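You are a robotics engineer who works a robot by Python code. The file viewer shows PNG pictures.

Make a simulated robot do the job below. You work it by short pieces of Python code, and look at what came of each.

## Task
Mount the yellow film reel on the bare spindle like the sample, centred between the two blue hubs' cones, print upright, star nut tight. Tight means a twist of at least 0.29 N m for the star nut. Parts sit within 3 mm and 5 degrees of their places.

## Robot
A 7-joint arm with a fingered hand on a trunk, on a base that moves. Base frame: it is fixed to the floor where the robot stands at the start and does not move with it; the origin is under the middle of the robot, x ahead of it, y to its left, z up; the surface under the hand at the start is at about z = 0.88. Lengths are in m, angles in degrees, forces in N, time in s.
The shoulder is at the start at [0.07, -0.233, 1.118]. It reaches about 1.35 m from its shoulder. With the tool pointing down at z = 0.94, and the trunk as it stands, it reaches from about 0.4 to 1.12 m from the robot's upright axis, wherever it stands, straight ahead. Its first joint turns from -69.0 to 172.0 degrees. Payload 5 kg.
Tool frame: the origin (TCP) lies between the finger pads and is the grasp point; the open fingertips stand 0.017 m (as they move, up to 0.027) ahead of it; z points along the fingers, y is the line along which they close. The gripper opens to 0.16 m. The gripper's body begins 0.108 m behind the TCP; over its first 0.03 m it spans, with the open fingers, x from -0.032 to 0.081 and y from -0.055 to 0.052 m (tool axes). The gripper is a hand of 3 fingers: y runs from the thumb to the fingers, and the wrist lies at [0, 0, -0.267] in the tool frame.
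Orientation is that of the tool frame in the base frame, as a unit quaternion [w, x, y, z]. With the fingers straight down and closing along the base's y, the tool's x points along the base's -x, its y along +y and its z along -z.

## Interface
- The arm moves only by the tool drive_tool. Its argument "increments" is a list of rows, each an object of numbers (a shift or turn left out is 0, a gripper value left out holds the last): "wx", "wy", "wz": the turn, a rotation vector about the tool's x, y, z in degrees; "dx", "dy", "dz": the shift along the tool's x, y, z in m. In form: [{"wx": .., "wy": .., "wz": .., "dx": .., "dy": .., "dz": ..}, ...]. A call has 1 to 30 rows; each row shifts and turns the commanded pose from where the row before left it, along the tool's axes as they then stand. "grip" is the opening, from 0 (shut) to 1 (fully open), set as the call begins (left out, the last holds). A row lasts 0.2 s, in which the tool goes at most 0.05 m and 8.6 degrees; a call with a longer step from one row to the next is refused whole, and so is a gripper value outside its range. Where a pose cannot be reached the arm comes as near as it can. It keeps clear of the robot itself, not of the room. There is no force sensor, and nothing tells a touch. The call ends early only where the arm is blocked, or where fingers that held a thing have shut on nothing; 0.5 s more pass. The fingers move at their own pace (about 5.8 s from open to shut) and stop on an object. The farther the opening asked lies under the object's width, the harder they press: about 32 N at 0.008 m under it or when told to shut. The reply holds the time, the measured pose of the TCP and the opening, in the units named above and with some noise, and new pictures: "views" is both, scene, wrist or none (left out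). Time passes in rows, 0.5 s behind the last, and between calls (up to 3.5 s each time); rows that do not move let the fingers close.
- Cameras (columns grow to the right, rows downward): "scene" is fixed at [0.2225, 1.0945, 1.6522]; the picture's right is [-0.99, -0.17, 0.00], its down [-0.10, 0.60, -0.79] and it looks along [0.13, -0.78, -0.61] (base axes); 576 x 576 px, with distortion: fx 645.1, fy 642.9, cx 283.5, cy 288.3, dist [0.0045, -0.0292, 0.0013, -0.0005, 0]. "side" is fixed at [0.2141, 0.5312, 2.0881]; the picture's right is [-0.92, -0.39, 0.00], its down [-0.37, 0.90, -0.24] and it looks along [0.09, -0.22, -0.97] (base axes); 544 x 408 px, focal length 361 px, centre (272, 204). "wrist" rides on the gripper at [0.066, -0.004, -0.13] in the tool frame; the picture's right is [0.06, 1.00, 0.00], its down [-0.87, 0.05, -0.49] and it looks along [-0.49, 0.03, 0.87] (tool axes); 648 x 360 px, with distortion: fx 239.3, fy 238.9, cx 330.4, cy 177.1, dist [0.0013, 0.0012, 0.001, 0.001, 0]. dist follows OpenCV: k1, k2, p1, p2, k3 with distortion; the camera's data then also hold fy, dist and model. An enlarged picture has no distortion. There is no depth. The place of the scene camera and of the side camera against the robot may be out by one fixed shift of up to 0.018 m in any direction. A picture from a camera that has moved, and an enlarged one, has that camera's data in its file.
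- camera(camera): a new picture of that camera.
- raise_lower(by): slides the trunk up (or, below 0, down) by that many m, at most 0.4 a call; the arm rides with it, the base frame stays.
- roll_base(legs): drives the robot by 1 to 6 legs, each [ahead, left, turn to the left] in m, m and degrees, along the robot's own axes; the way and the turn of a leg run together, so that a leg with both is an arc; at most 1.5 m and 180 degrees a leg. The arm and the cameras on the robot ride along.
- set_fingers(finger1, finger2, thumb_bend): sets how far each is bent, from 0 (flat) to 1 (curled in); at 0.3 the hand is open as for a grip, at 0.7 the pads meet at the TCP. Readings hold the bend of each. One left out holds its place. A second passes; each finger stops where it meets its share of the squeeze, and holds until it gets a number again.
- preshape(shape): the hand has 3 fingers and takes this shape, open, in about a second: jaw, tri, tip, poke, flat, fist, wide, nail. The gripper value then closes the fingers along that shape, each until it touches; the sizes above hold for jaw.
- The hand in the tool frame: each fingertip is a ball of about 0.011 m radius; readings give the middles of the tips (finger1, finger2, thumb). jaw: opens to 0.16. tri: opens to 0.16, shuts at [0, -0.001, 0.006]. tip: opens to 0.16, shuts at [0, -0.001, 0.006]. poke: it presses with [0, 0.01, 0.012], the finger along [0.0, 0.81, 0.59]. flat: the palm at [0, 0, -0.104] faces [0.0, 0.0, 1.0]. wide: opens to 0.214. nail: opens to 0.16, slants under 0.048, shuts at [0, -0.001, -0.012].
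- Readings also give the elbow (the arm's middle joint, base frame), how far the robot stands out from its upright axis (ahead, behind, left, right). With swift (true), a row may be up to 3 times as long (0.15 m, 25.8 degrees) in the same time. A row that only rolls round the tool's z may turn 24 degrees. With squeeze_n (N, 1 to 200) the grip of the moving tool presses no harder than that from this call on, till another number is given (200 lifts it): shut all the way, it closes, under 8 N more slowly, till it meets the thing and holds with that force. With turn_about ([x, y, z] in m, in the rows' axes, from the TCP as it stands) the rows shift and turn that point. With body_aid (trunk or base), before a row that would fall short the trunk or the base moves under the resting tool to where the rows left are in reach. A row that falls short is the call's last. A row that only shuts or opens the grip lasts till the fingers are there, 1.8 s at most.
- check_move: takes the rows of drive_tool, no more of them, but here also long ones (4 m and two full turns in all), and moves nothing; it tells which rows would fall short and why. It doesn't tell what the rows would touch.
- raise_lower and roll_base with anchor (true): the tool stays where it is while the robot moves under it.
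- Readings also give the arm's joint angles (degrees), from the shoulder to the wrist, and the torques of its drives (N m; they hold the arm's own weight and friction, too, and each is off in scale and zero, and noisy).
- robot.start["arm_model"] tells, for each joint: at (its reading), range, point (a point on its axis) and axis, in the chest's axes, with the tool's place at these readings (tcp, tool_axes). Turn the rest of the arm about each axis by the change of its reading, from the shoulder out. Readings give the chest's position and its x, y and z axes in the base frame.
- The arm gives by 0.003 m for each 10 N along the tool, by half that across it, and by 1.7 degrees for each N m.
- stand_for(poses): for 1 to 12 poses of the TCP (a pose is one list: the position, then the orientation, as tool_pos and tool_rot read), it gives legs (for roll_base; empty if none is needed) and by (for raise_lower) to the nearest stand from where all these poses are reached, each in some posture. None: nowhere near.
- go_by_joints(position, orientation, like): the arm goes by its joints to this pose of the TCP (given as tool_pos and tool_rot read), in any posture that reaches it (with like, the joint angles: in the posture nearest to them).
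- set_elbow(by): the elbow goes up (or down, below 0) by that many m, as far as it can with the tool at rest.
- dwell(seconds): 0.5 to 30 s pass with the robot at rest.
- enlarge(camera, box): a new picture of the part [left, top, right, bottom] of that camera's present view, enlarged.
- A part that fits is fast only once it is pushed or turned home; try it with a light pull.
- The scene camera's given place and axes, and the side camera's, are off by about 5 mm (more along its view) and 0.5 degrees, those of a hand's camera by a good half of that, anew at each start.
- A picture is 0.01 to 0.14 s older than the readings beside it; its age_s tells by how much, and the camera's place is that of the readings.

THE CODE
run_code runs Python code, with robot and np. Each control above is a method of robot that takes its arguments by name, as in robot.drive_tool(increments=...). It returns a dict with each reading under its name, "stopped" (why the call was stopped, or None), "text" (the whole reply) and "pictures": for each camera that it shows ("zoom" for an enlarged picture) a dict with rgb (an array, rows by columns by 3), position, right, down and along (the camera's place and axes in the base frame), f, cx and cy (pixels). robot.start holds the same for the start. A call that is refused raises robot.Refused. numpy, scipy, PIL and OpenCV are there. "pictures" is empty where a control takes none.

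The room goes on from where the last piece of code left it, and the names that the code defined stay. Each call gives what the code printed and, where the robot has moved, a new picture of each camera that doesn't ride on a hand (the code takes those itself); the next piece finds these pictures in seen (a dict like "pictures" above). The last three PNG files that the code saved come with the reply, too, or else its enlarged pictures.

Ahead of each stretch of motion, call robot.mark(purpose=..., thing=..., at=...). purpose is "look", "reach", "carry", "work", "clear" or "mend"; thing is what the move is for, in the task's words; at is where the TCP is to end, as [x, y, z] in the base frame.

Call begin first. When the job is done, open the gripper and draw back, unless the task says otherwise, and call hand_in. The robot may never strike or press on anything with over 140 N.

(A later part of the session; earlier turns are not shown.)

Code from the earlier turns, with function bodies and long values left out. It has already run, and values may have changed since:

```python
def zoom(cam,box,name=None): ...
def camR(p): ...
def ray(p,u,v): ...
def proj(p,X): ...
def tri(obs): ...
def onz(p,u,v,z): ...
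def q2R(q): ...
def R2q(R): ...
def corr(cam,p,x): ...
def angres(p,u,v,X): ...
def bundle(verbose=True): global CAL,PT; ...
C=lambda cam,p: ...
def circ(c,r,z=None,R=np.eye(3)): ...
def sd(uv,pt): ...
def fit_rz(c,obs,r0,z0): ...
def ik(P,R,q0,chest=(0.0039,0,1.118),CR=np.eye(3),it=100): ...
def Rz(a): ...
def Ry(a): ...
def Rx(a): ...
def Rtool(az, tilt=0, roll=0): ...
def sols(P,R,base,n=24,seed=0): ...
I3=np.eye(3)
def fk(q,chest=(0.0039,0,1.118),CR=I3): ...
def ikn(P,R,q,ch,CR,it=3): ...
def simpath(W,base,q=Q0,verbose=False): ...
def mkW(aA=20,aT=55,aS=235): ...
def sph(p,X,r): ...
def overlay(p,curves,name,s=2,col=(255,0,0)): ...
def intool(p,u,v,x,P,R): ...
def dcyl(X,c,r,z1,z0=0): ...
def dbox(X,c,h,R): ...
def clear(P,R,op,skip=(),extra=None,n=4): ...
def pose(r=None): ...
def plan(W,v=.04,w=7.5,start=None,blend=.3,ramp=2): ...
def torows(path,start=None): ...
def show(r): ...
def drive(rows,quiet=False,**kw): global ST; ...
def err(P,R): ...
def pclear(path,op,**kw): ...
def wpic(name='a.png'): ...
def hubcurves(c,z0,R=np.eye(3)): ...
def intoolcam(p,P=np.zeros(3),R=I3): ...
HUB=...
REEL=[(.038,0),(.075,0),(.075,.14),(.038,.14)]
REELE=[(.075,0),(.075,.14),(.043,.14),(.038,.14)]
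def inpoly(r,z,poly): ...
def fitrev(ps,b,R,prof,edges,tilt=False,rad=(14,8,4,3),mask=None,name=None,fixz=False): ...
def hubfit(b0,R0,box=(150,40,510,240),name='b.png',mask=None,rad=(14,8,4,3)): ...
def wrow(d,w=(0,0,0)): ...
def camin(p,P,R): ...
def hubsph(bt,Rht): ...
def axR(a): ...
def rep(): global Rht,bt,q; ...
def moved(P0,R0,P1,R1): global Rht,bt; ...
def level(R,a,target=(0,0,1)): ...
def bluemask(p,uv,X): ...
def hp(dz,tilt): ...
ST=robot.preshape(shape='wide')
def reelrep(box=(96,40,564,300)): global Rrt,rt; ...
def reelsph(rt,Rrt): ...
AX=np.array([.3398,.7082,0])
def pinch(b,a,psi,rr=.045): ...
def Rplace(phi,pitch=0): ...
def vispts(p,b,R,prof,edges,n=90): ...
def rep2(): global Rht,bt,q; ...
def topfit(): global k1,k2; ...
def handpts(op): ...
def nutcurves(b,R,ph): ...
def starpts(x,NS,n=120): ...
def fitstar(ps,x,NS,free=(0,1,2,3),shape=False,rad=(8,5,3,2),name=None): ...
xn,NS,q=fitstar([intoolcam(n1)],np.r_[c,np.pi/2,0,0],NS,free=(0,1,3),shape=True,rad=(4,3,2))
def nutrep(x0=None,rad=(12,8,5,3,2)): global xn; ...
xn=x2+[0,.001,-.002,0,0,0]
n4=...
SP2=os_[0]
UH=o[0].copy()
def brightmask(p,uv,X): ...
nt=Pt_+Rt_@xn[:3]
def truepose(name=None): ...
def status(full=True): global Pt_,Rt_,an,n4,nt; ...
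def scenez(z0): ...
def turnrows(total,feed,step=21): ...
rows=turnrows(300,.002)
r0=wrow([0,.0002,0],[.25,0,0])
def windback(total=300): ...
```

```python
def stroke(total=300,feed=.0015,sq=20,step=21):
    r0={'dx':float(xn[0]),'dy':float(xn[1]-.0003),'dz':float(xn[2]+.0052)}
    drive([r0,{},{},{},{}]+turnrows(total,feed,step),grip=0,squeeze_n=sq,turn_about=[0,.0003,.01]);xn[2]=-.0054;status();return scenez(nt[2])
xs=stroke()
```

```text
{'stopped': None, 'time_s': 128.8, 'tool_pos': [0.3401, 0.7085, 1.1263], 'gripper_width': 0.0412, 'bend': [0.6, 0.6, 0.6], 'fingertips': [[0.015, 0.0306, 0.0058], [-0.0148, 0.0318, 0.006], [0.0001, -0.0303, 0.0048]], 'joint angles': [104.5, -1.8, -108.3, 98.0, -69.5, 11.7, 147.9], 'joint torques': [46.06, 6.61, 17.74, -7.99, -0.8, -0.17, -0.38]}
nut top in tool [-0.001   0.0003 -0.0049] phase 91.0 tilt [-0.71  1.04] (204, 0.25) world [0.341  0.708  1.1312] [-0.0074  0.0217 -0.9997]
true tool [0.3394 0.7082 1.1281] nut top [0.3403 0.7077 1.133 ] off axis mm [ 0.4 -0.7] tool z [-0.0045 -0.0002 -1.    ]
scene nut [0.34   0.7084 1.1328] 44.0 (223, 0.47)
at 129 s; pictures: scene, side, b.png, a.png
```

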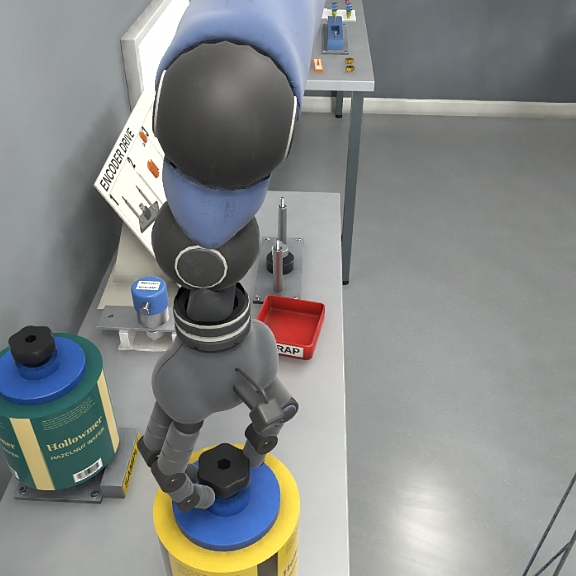

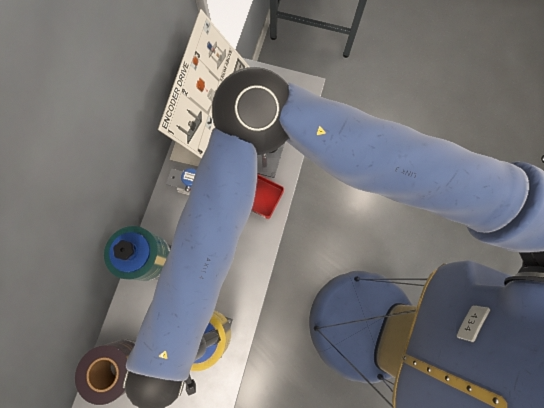

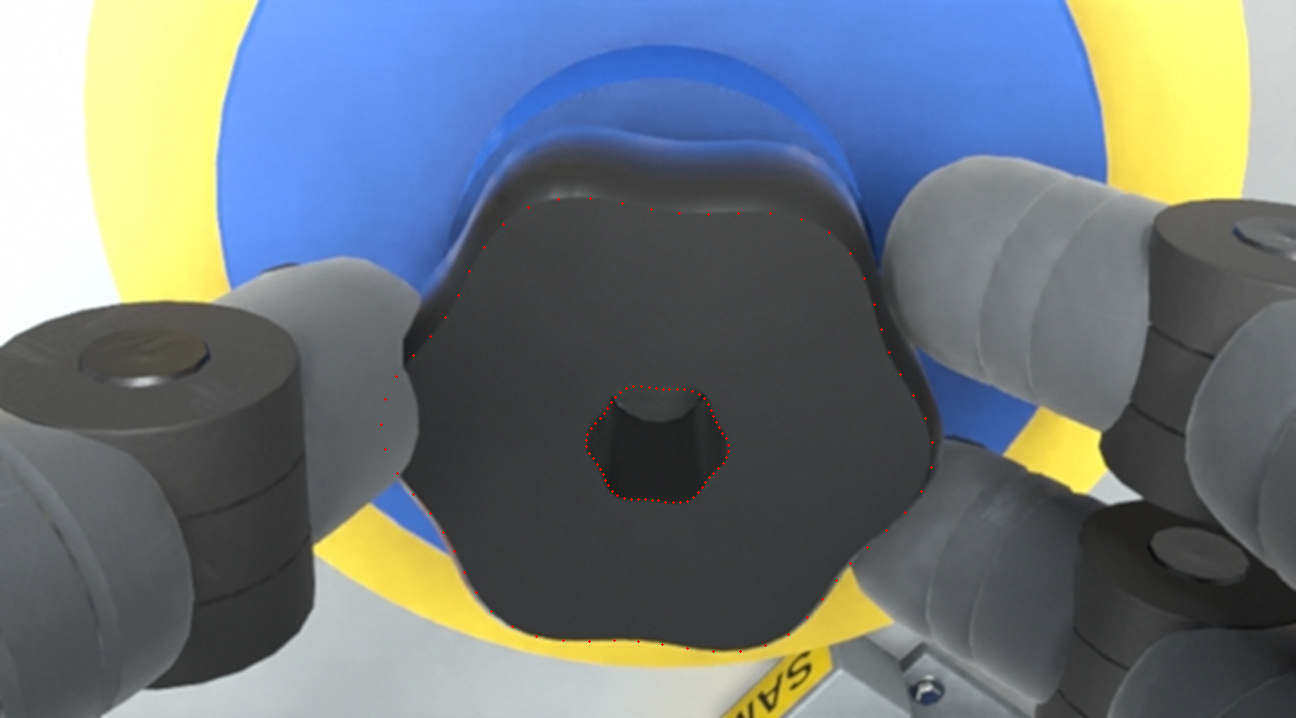

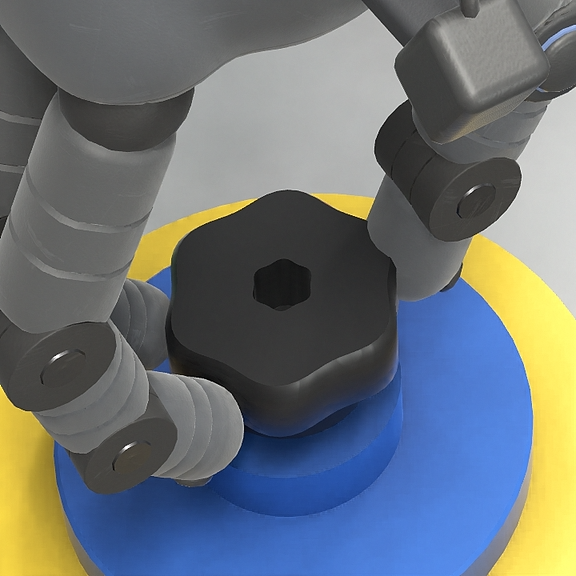

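```python
def windback(total=300):
    drive([{}]+turnrows(-total,0,21),grip=.30);status();return scenez(nt[2])
for i in range(2):
    xs=windback();z0=xs[2];xs=stroke();print('== went',round((z0-xs[2])*1000,2))
    if z0-xs[2]<.0011:break
```

```text
{'stopped': None, 'time_s': 133.8, 'tool_pos': [0.3393, 0.7088, 1.1265], 'gripper_width': 0.0638, 'bend': [0.54, 0.54, 0.54], 'fingertips': [[0.0147, 0.0431, 0.0056], [-0.0148, 0.0428, 0.0065], [0.0, -0.0442, 0.0055]], 'joint angles': [126.4, -14.2, -134.9, 101.9, -31.1, 24.8, -137.2], 'joint torques': [39.41, 13.38, 7.68, -11.62, -0.13, 1.38, -0.26]}
nut top in tool [ 0.0002  0.0001 -0.0047] phase 91.5 tilt [0.33 0.33] (238, 0.26) world [0.3394 0.709  1.1312] [ 0.0007  0.0081 -1.    ]
true tool [0.3393 0.7079 1.1281] nut top [0.3394 0.708  1.1329] off axis mm [-0.6 -0.3] tool z [ 0.0044  0.0007 -1.    ]
scene nut [0.34   0.7084 1.1328] 38.3 (231, 0.44)
{'stopped': None, 'time_s': 139.7, 'tool_pos': [0.3397, 0.7068, 1.1256], 'gripper_width': 0.0422, 'bend': [0.6, 0.6, 0.6], 'fingertips': [[0.0157, 0.0322, 0.0054], [-0.015, 0.0312, 0.006], [0.0004, -0.0315, 0.0042]], 'joint angles': [104.8, -1.8, -109.0, 98.4, -68.6, 11.5, 148.1], 'joint torques': [46.48, 7.06, 17.41, -6.99, -1.23, 1.14, -0.28]}
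nut top in tool [-0.      0.0001 -0.0058] phase 91.2 tilt [-0.32  0.81] (221, 0.47) world [0.3398 0.7069 1.1314] [-0.0028  0.0153 -0.9999]
true tool [0.34   0.7076 1.1255] nut top [0.3401 0.7077 1.1313] off axis mm [ 0.1 -0.7] tool z [ 0.0026  0.001  -1.    ]
scene nut [0.34   0.7084 1.1313] 43.5 (216, 0.38)
== went 1.43
{'stopped': None, 'time_s': 145.4, 'tool_pos': [0.3397, 0.7072, 1.1258], 'gripper_width': 0.0642, 'bend': [0.54, 0.54, 0.54], 'fingertips': [[0.0156, 0.0424, 0.0054], [-0.0154, 0.0421, 0.0064], [-0.0004, -0.0436, 0.0045]], 'joint angles': [125.6, -13.9, -134.4, 101.7, -32.2, 24.5, -137.5], 'joint torques': [39.04, 12.67, 8.08, -11.52, -0.06, 1.31, -0.34]}
nut top in tool [ 0.0003  0.0002 -0.0056] phase 91.2 tilt [0.14 0.35] (240, 0.26) world [0.3399 0.7074 1.1314] [-0.0016  0.0081 -1.    ]
true tool [0.3394 0.7078 1.1258] nut top [0.3396 0.708  1.1314] off axis mm [-0.3 -0.4] tool z [-0.0012  0.0016 -1.    ]
scene nut [0.34   0.7084 1.1313] 38.0 (225, 0.45)
{'stopped': None, 'time_s': 151.3, 'tool_pos': [0.3405, 0.7089, 1.1216], 'gripper_width': 0.0419, 'bend': [0.6, 0.6, 0.6], 'fingertips': [[0.0149, 0.031, 0.0054], [-0.0148, 0.0313, 0.007], [-0.0002, -0.0322, 0.0047]], 'joint angles': [104.3, -1.9, -108.5, 98.1, -69.3, 11.3, 148.0], 'joint torques': [46.69, 4.84, 20.56, -7.41, -0.12, -0.26, -0.17]}
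nut top in tool [-0.0009 -0.0001 -0.0059] phase 91.4 tilt [-0.59  0.72] (225, 0.46) world [0.341  0.7082 1.1275] [-0.0008  0.0163 -0.9999]
true tool [0.3396 0.7084 1.1239] nut top [0.3402 0.7077 1.1297] off axis mm [ 0.2 -0.7] tool z [ 0.  0. -1.]
scene nut [0.34   0.7084 1.1299] 43.1 (217, 0.35)
== went 1.46
at 151 s; pictures: scene, side, b.png, a.png
```

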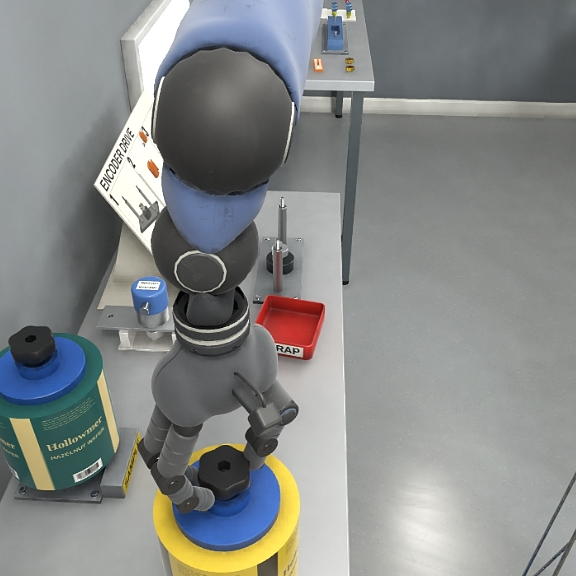

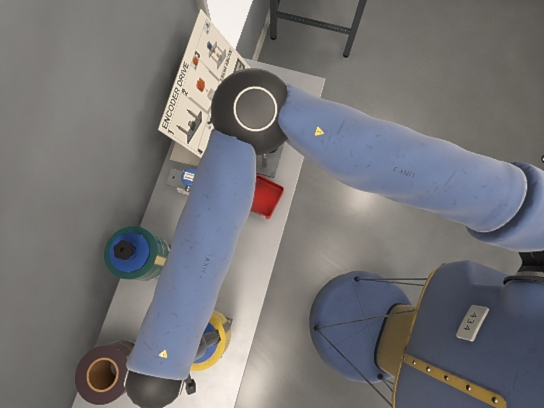

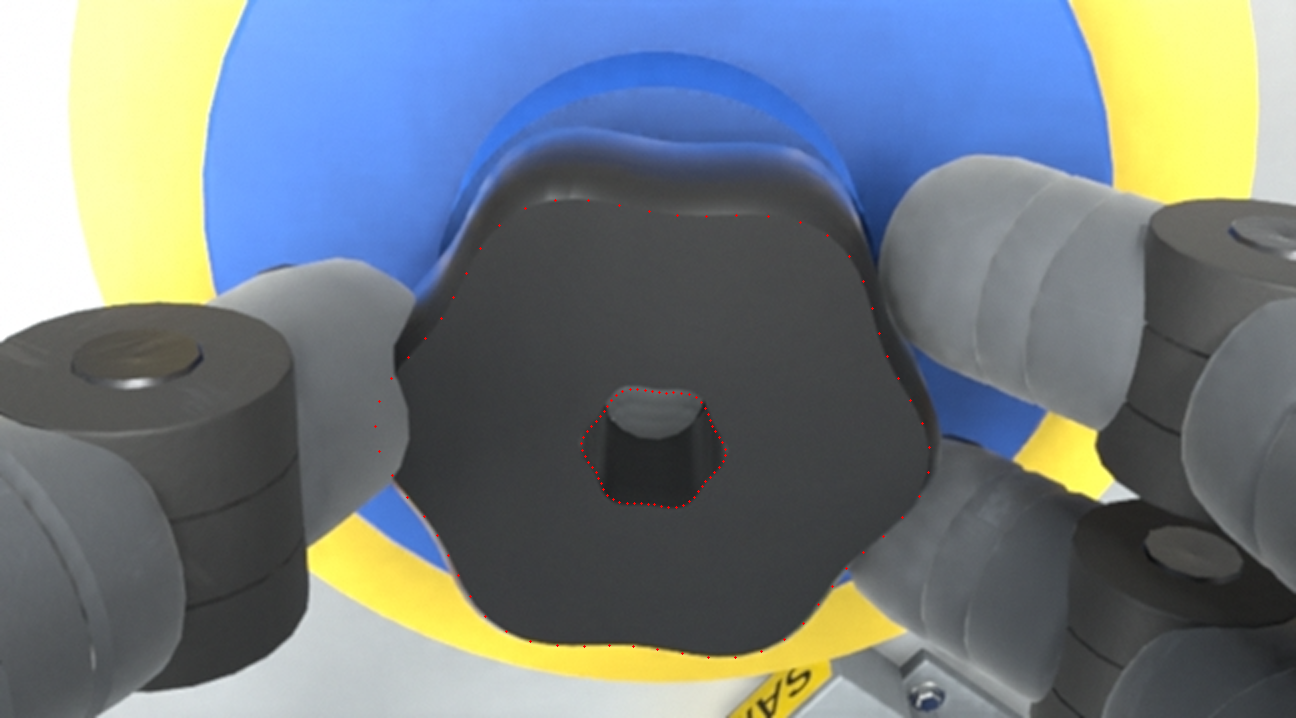

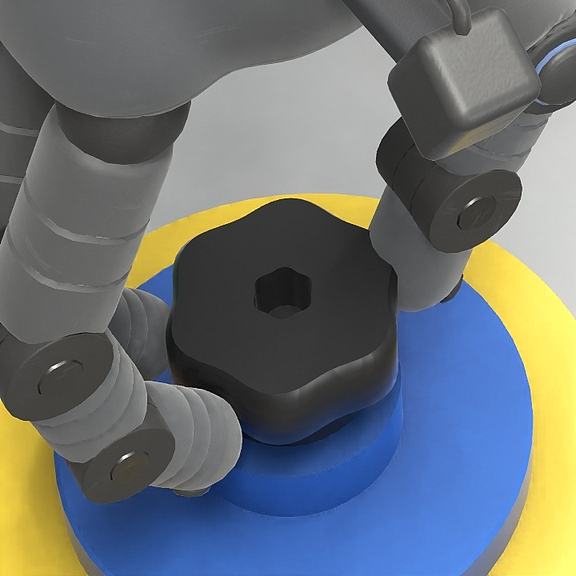

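```python
xs=windback();xs=stroke(200,.001,sq=14);done=200
while done<300 and abs(ST['joint torques'][6]+.26)<.2 and abs(np.degrees(xn[3])-91)<3:
    drive(turnrows(50,.00025,17));done+=50;status();xs=scenez(nt[2])
print(done)
```

```text
{'stopped': None, 'time_s': 156.2, 'tool_pos': [0.3396, 0.7079, 1.1236], 'gripper_width': 0.0629, 'bend': [0.54, 0.54, 0.54], 'fingertips': [[0.0142, 0.0427, 0.0052], [-0.0153, 0.0416, 0.0063], [-0.0002, -0.0441, 0.0053]], 'joint angles': [126.1, -14.4, -135.1, 101.9, -31.0, 24.5, -137.0], 'joint torques': [40.45, 14.76, 9.13, -11.11, -0.18, 1.03, -0.22]}
nut top in tool [ 0.0005  0.     -0.005 ] phase 91.6 tilt [0.2  0.27] (240, 0.26) world [0.3398 0.7084 1.1286] [-0.0002  0.0068 -1.    ]
true tool [0.3393 0.7075 1.125 ] nut top [0.3395 0.708  1.13  ] off axis mm [-0.5 -0.4] tool z [ 0.0016  0.0012 -1.    ]
scene nut [0.3399 0.7084 1.1299] 42.8 (224, 0.5)
{'stopped': None, 'time_s': 161.1, 'tool_pos': [0.3407, 0.708, 1.1221], 'gripper_width': 0.0414, 'bend': [0.59, 0.59, 0.6], 'fingertips': [[0.0147, 0.0316, 0.0054], [-0.015, 0.0326, 0.0061], [-0.0003, -0.0325, 0.0056]], 'joint angles': [104.0, -1.8, -108.1, 98.1, -69.9, 10.9, 47.9], 'joint torques': [42.98, 3.21, 21.65, -7.71, 0.26, 0.53, -0.1]}
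nut top in tool [-0.0001  0.0001 -0.0054] phase 91.3 tilt [-0.33  0.76] (225, 0.28) world [0.3406 0.7081 1.1275] [-0.0101 -0.0078 -0.9999]
true tool [0.3405 0.7083 1.1237] nut top [0.3404 0.7085 1.1291] off axis mm [0.5 0.1] tool z [ 0.0027 -0.0009 -1.    ]
scene nut [0.34   0.7084 1.1289] 22.5 (136, 0.36)
{'stopped': None, 'time_s': 162.5, 'tool_pos': [0.3402, 0.7085, 1.1218], 'gripper_width': 0.0414, 'bend': [0.6, 0.6, 0.6], 'fingertips': [[0.0147, 0.0316, 0.0054], [-0.0144, 0.0304, 0.0057], [-0.0003, -0.0325, 0.0056]], 'joint angles': [104.1, -2.0, -108.5, 97.9, -69.5, 11.3, 97.7], 'joint torques': [44.87, 4.56, 21.3, -8.37, 0.98, -0.13, -0.29]}
nut top in tool [-0.0001 -0.0003 -0.0053] phase 91.2 tilt [-0.47  0.34] (229, 0.49) world [0.3403 0.7082 1.1271] [-0.0083  0.006  -0.9999]
true tool [0.3404 0.7085 1.123 ] nut top [0.3405 0.7083 1.1283] off axis mm [ 0.5 -0.1] tool z [-0.002 -0.002 -1.   ]
scene nut [0.3383 0.7084 1.1272] 28.1 (77, 0.69)
{'stopped': None, 'time_s': 163.8, 'tool_pos': [0.3409, 0.708, 1.1218], 'gripper_width': 0.0412, 'bend': [0.6, 0.6, 0.6], 'fingertips': [[0.0149, 0.0305, 0.0058], [-0.0147, 0.0314, 0.006], [-0.0003, -0.0325, 0.0056]], 'joint angles': [102.5, -1.4, -106.4, 97.6, -72.0, 9.9, 146.4], 'joint torques': [44.96, 4.19, 20.74, -7.26, 0.31, 0.65, -0.17]}
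nut top in tool [ 0.0008 -0.0003 -0.0052] phase 87.8 tilt [-0.66  1.08] (226, 0.29) world [0.3401 0.7084 1.127 ] [-0.0032  0.019  -0.9998]
true tool [0.341  0.7074 1.1234] nut top [0.3402 0.7078 1.1285] off axis mm [ 0.3 -0.5] tool z [ 0.001  -0.0026 -1.    ]
scene nut [0.3399 0.7084 1.1285] 48.1 (201, 0.5)
300
at 164 s; pictures: scene, side, b.png, a.png
```

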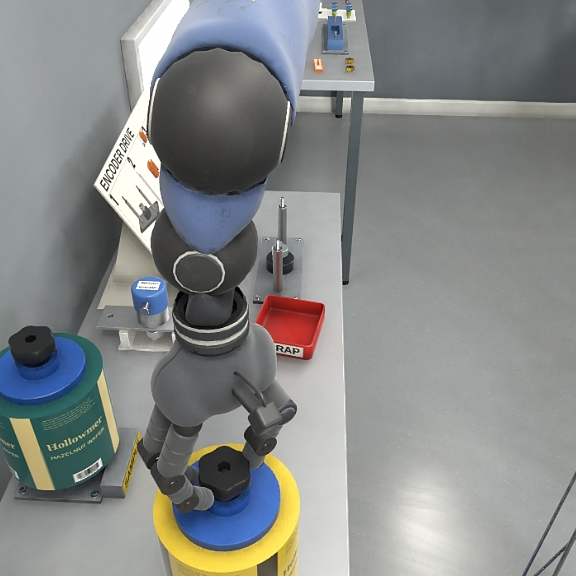

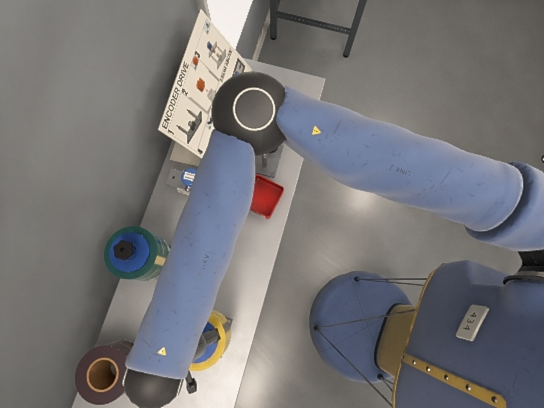

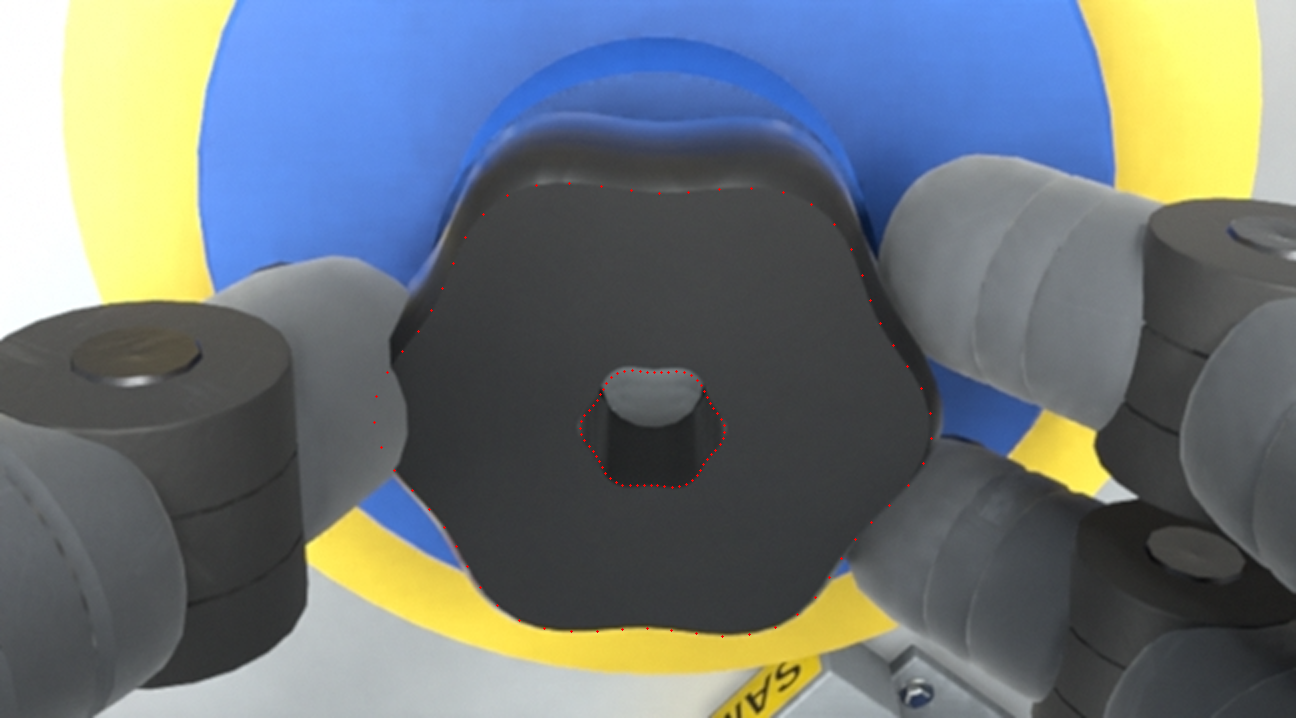

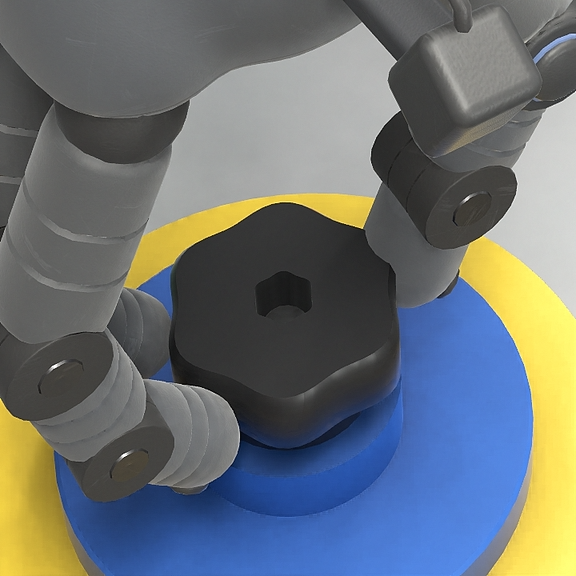

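```python
drive([{},{}]+[{'wz':5.}]*3,grip=0,squeeze_n=26);status();xs=scenez(nt[2]);print(ST['text'].split('\n')[10])
```

```text
{'stopped': None, 'time_s': 165.2, 'tool_pos': [0.341, 0.7044, 1.1208], 'gripper_width': 0.04, 'bend': [0.6, 0.62, 0.6], 'fingertips': [[0.0154, 0.0303, 0.0058], [-0.0152, 0.0273, 0.0047], [0.0009, -0.0314, 0.0041]], 'joint angles': [103.5, -1.7, -107.8, 97.7, -70.6, 10.9, 161.5], 'joint torques': [43.51, -0.43, 25.7, -7.67, 3.02, 0.46, 0.03]}
nut top in tool [ 0.0043  0.0003 -0.0062] phase 78.0 tilt [-0.77  1.36] (229, 0.44) world [0.3393 0.7084 1.1269] [-0.0023  0.0221 -0.9998]
true tool [0.3417 0.704  1.1226] nut top [0.34   0.708  1.1288] off axis mm [ 0.1 -0.4] tool z [-0.0031 -0.0051 -1.    ]
scene nut [0.3399 0.7084 1.1284] 41.7 (211, 0.44)
joints allow a turn about the tool's z of: [10.0, -250.0]
at 165 s; pictures: scene, side, b.png, a.png
```

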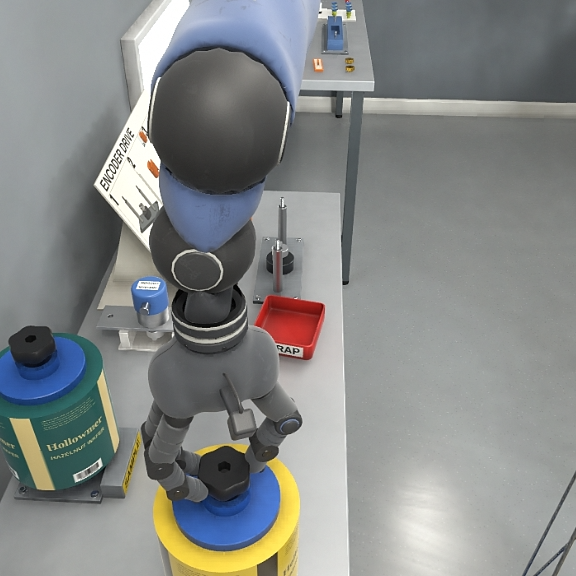

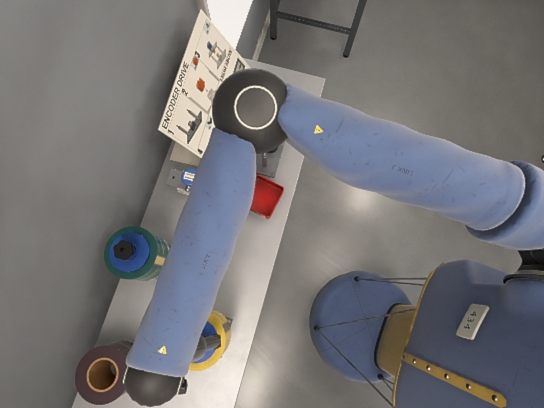

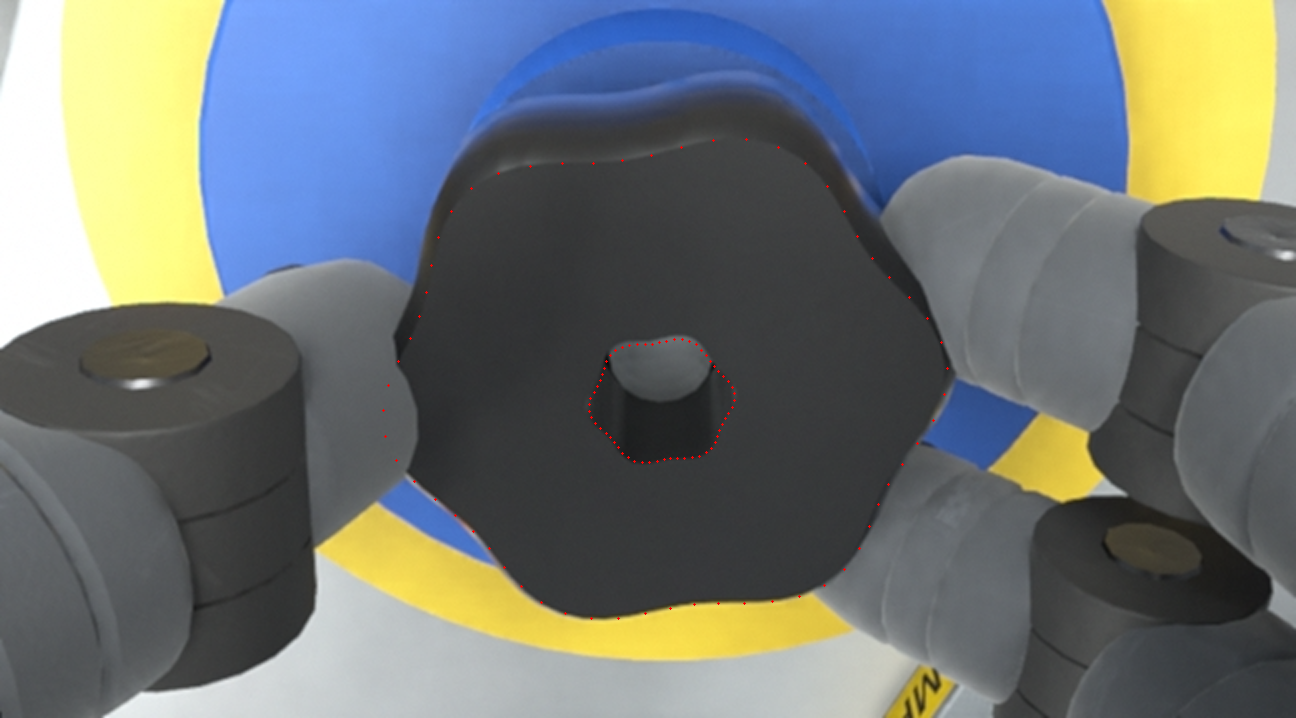

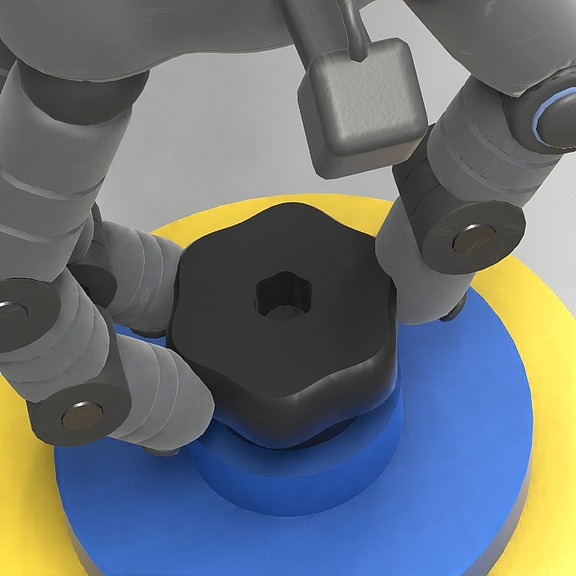

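```python
def wrench(tq,q,tq0):
    p,Rr,pts,ax=fk(q);J=np.r_[np.cross(ax,p-pts).T,ax.T];wt=1/np.array([1.2,1,1,.7,.25,.25,.06])
    F=np.linalg.lstsq(J.T*wt[:,None],(np.array(tq)-tq0)*wt,rcond=None)[0];return Rr.T@F[:3],Rr.T@F[3:]
TQ0=np.array([44,4.8,19.3,-7.2,-.1,1.2,-.24])
for i in range(2):
    ST=robot.dwell(seconds=.5);print(ST['time_s'],ST['joint torques'],ST['tool_pos'],ST['gripper_width'],wrench(ST['joint torques'],ST['joint angles'],TQ0))
status()
```

```text
165.7 [44.45, -0.73, 25.65, -7.79, 3.31, 0.51, 0.11] [0.341, 0.7045, 1.1208] 0.04 (array([10.7162,  3.1142, -1.7103]), array([-0.6056, -0.7026,  0.3499]))
166.2 [44.16, -1.33, 25.76, -7.32, 3.63, 0.45, 0.18] [0.341, 0.7045, 1.1208] 0.04 (array([11.4539,  2.0988, -1.1599]), array([-1.0315, -0.6403,  0.4197]))
nut top in tool [ 0.0043  0.0002 -0.0063] phase 78.0 tilt [-0.86  1.57] (227, 0.45) world [0.3392 0.7085 1.1271] [-0.0026  0.0261 -0.9997]
true tool [0.3418 0.704  1.1226] nut top [0.34   0.708  1.1289] off axis mm [ 0.  -0.4] tool z [-0.0031 -0.0051 -1.    ]
at 166 s; pictures: scene, side, b.png, a.png
```

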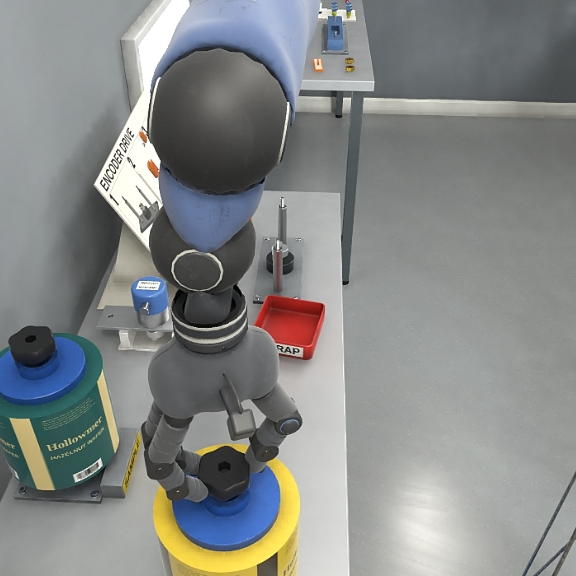

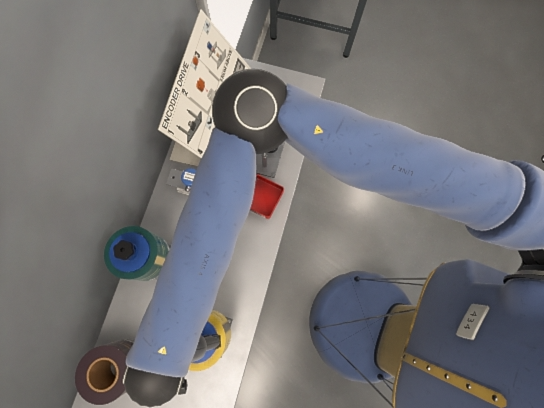

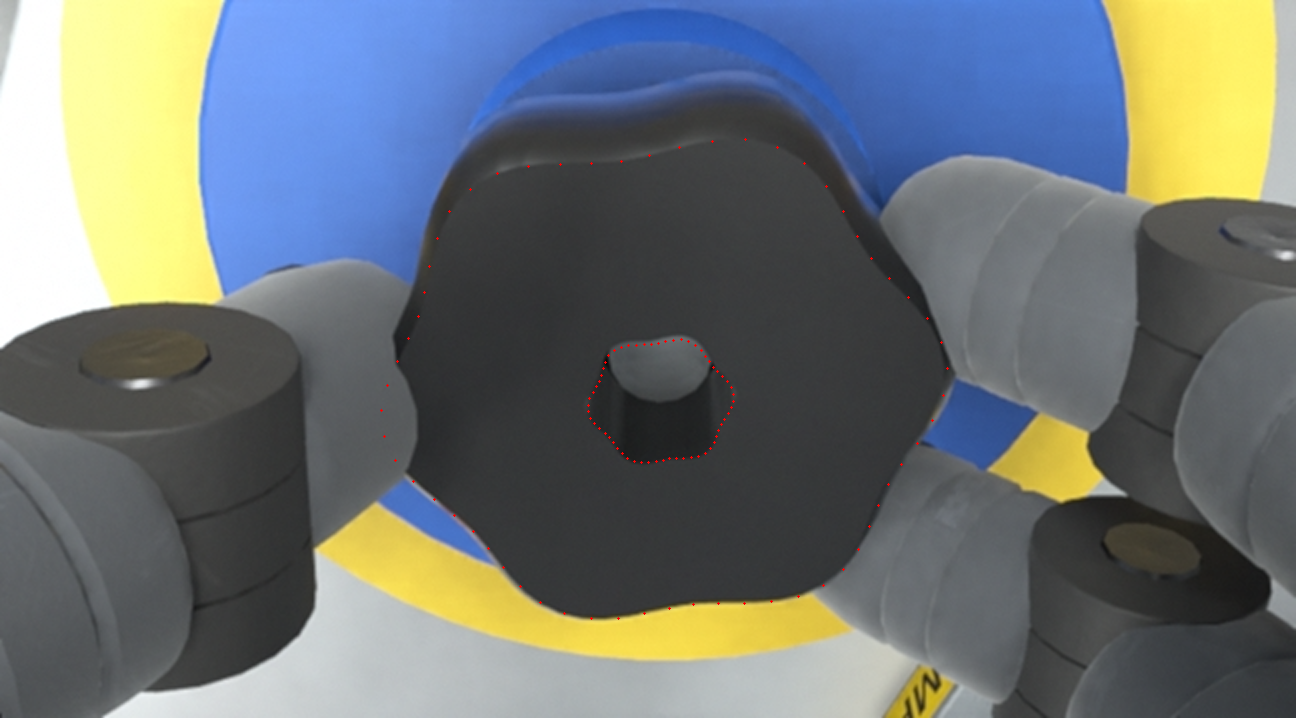

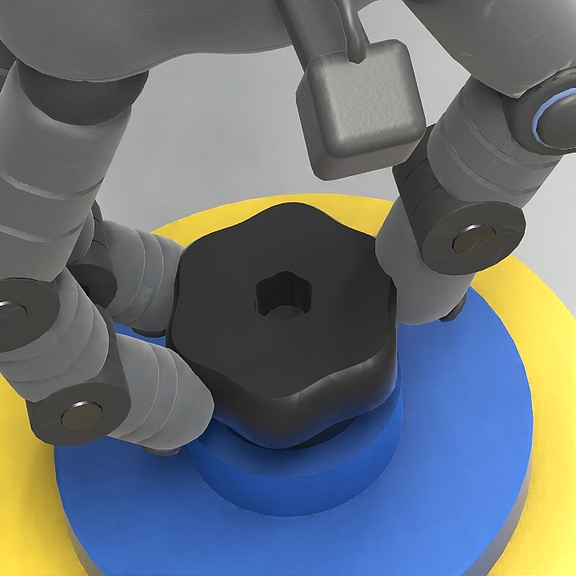

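```python
def nutyaw():
    P,R=pose();return np.degrees(np.arctan2(*(R@[np.cos(xn[3]),np.sin(xn[3]),0])[1::-1]))
y0=nutyaw()
drive([{}]+[{'wz':2.5,'dx':.0012}]*2,grip=0,squeeze_n=200);print(wrench(ST['joint torques'],ST['joint angles'],TQ0))
ST=robot.dwell(seconds=.5);print(ST['joint torques'],wrench(ST['joint torques'],ST['joint angles'],TQ0))
status();xs=scenez(nt[2]);print('nut turned',y0-nutyaw())
```

```text
{'stopped': None, 'time_s': 167.1, 'tool_pos': [0.3406, 0.7035, 1.1214], 'gripper_width': 0.0396, 'bend': [0.6, 0.62, 0.6], 'fingertips': [[0.0154, 0.0303, 0.0058], [-0.0145, 0.0267, 0.005], [-0.0003, -0.0302, 0.0042]], 'joint angles': [103.5, -1.7, -107.8, 98.1, -70.6, 10.2, 166.7], 'joint torques': [42.38, -2.98, 28.93, -7.66, 4.59, 1.15, 0.28]}
(array([15.6429,  2.8906, -2.1623]), array([-0.0139, -0.811 ,  0.521 ]))
[42.56, -4.59, 28.41, -6.89, 4.69, 1.4, 0.26] (array([17.4634,  2.1849, -1.703 ]), array([ 0.0342, -1.3501,  0.4999]))
nut top in tool [ 0.0042  0.0008 -0.0064] phase 77.7 tilt [-0.22  1.5 ] (227, 0.26) world [0.3397 0.7077 1.1278] [ 0.0011  0.0228 -0.9997]
true tool [0.3408 0.7037 1.1224] nut top [0.3399 0.7079 1.1288] off axis mm [-0.1 -0.5] tool z [ 0.0078 -0.0027 -1.    ]
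scene nut [0.34   0.7084 1.1284] 36.6 (217, 0.49)
nut turned 4.4801859270935225
at 168 s; pictures: scene, side, b.png, a.png
```

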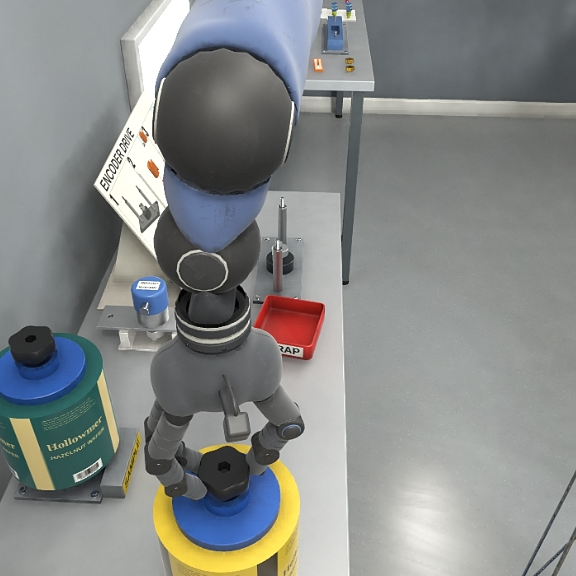

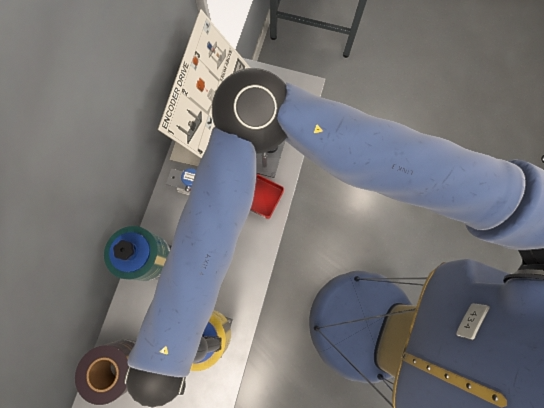

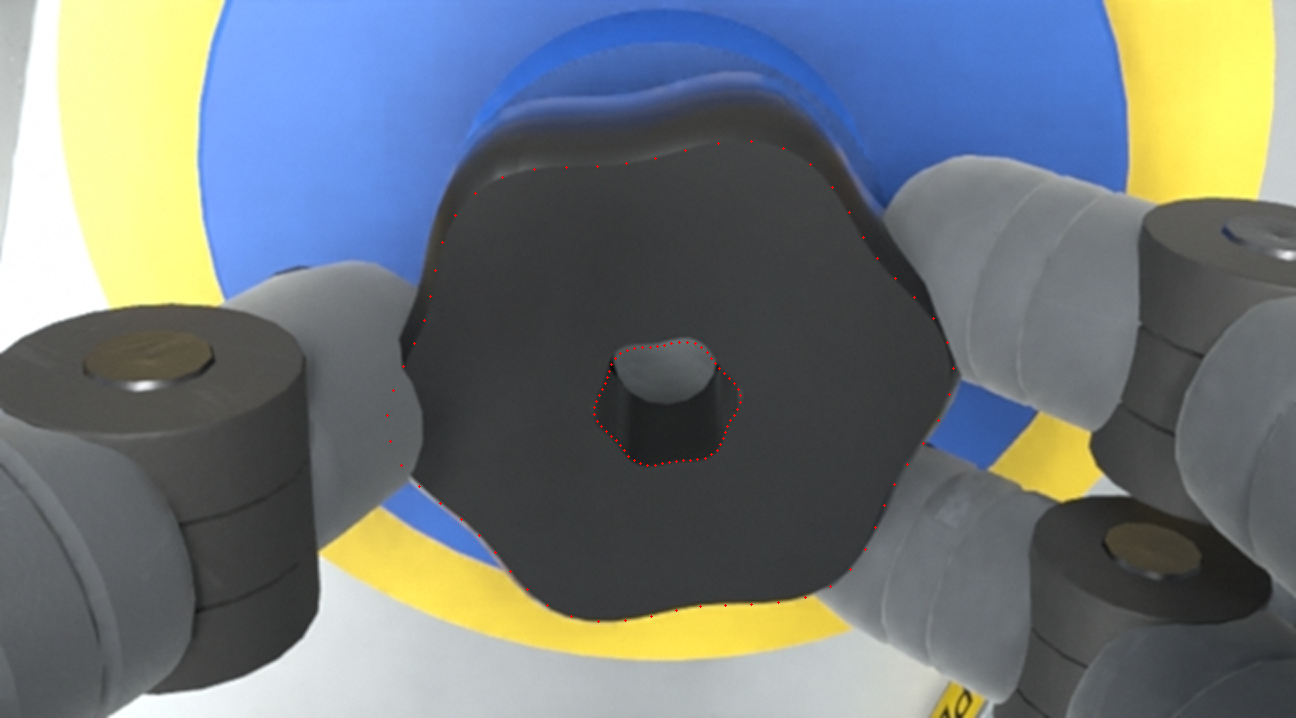

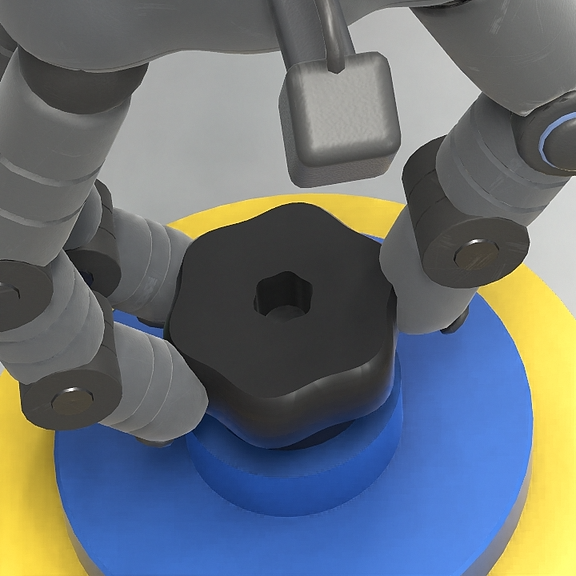

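```python
y1=nutyaw();P,R=pose();PE=np.array([.28,.53,1.23])
robot.mark(purpose='clear',thing='star nut',at=list(map(float,PE)))
drive([{'dx':-.0012},{'dx':-.0012},{},{}],grip=.45);xn[0]=0;status();xs=scenez(nt[2]);print('nut turned back',nutyaw()-y1)
P,R=pose();path=plan([(P+[0,0,.08],R),(PE,R@Rz(-20))],v=.035,blend=.12);rows=torows(path);ck=robot.check_move(increments=rows)['text'];print(ck,pclear(path,.1))
if 'every row' in ck: drive(rows,grip=.75)
k1=zoom('scene',[140,406,310,576],'a.png');k2=zoom('side',[144,300,244,375],'c.png');w=wpic('b.png')
o=fitrev([C('scene',k1)],UH,axR([0,0,-1]),HUB,[(.025,0),(.025,.014),(.055,.026),(.054,.014)],rad=(6,4,3),tilt=True,mask=bluemask);print('upper hub',o[0],o[1][:,2],o[2])
o5=fitrev([C('scene',k1)],AX+[0,0,.9318],I3,REEL,REELE[:2],rad=(6,4,3),fixz=True);print('reel',o5[0],o5[2])
print('nut',fitstar([C('scene',k1)],xs,NS,free=(0,2,3),rad=(6,3,2))[0],'sample nut top',PT['snut'])
```

```text
{'stopped': None, 'time_s': 168.9, 'tool_pos': [0.339, 0.7088, 1.122], 'gripper_width': 0.094, 'bend': [0.47, 0.45, 0.47], 'fingertips': [[0.0154, 0.0574, 0.0061], [-0.0153, 0.0597, 0.0061], [0.0007, -0.0597, 0.0048]], 'joint angles': [103.3, -1.6, -107.5, 98.1, -70.5, 10.2, 167.3], 'joint torques': [44.07, 4.57, 19.08, -6.53, -0.2, 1.28, -0.26]}
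nut top in tool [ 0.     -0.0001 -0.0057] phase 76.7 tilt [-0.05  0.8 ] (238, 0.32) world [0.3389 0.7088 1.1277] [-0.      0.0128 -0.9999]
true tool [0.3402 0.708  1.1228] nut top [0.34   0.7079 1.1285] off axis mm [ 0.1 -0.4] tool z [ 0.0044 -0.0006 -1.    ]
scene nut [0.34   0.7084 1.1286] 37.5 (225, 0.46)
nut turned back 0.3861857108884976
every row is in reach
fingertips at the last pose, as now bent (base frame): [[0.312, 0.579, 1.224], [0.334, 0.559, 1.224], [0.235, 0.49, 1.225]] [('reel', 0.0298), ('spindle', 0.0412), ('brown', 0.1513), ('sample', 0.1758), ('table', 0.232)]
{'stopped': None, 'time_s': 171.8, 'tool_pos': [0.2815, 0.5305, 1.2315], 'gripper_width': 0.16, 'bend': [0.3, 0.3, 0.3], 'fingertips': [[0.015, 0.0905, 0.0069], [-0.0148, 0.0909, 0.006], [0.0001, -0.0924, 0.0043]], 'joint angles': [115.9, 16.7, -107.4, 121.6, -68.9, 15.8, 152.5], 'joint torques': [39.96, 2.16, 17.18, -7.77, -0.18, 1.34, -0.2]}
upper hub [0.3399 0.7082 1.0968] [-0.0014 -0.0003 -1.    ] (240, 0.51)
reel [0.3396 0.7096 0.9318] (114, 0.69)
nut [0.3401 0.7084 1.1285 0.6101 0.     0.    ] sample nut top [0.613  0.5701 1.1285]
at 172 s; pictures: scene, side, a.png, c.png, b.png
```

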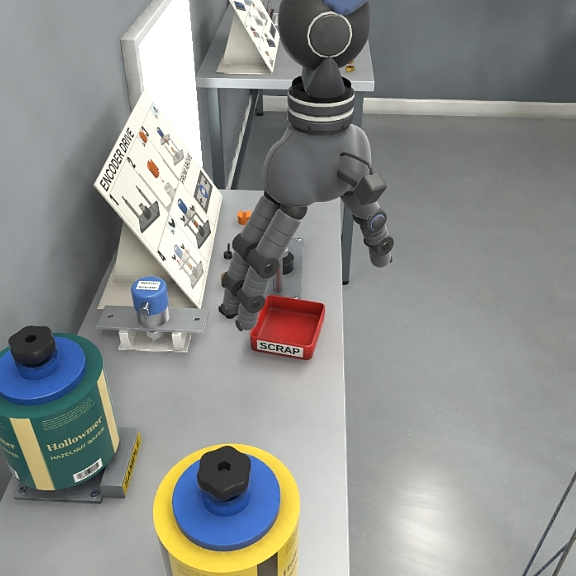

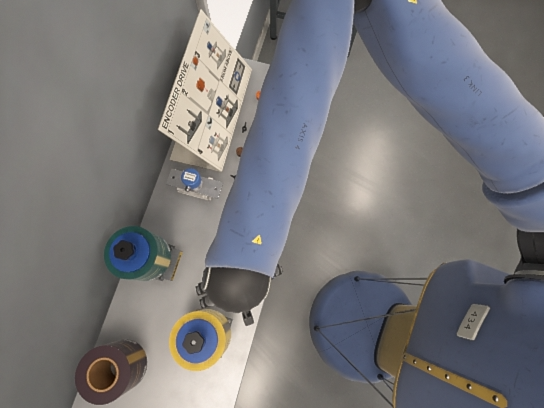

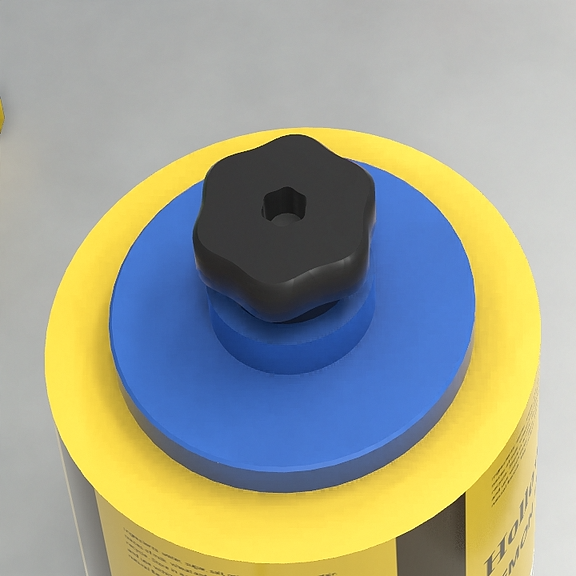

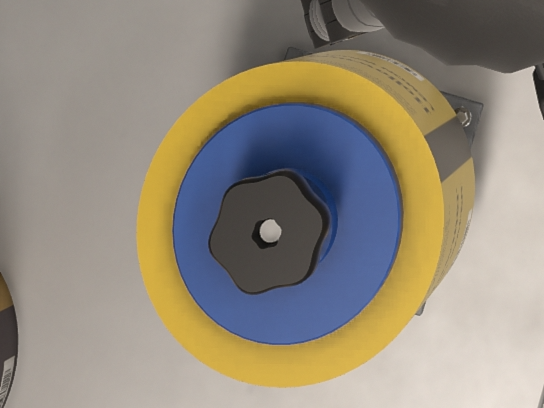

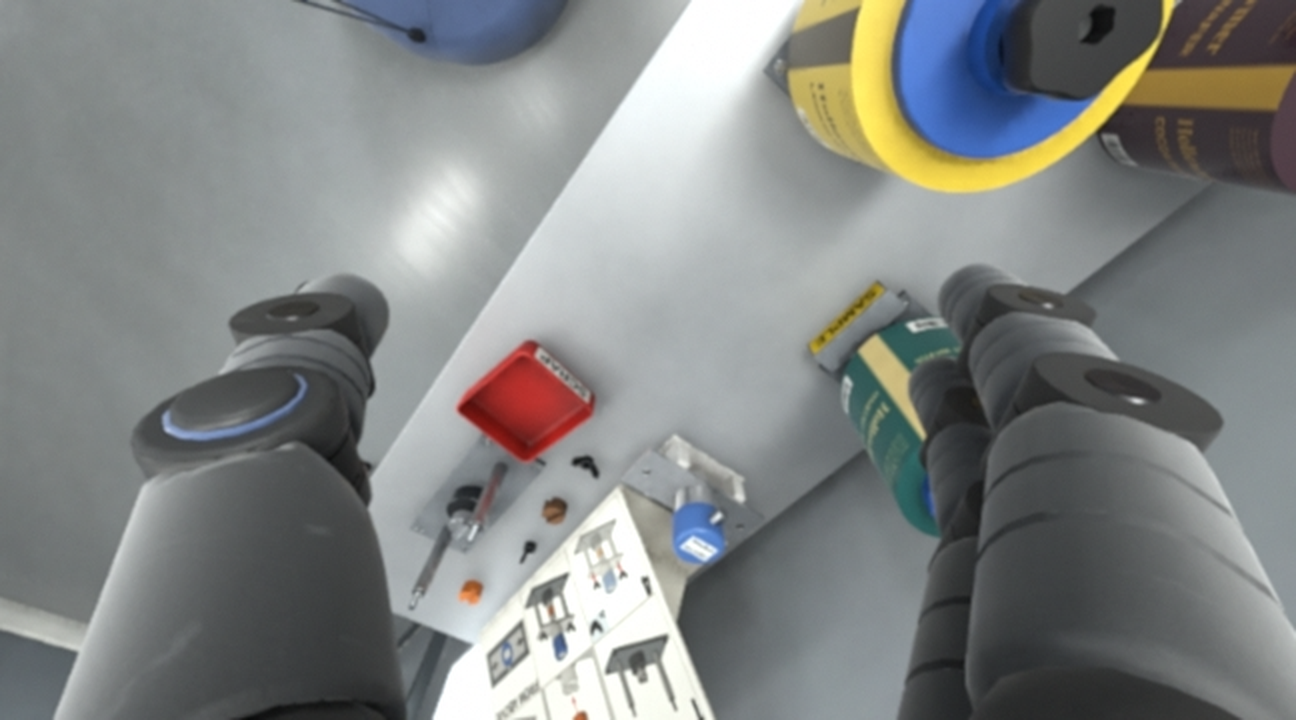

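Request:
hand_in()

```text
Handed in.
```

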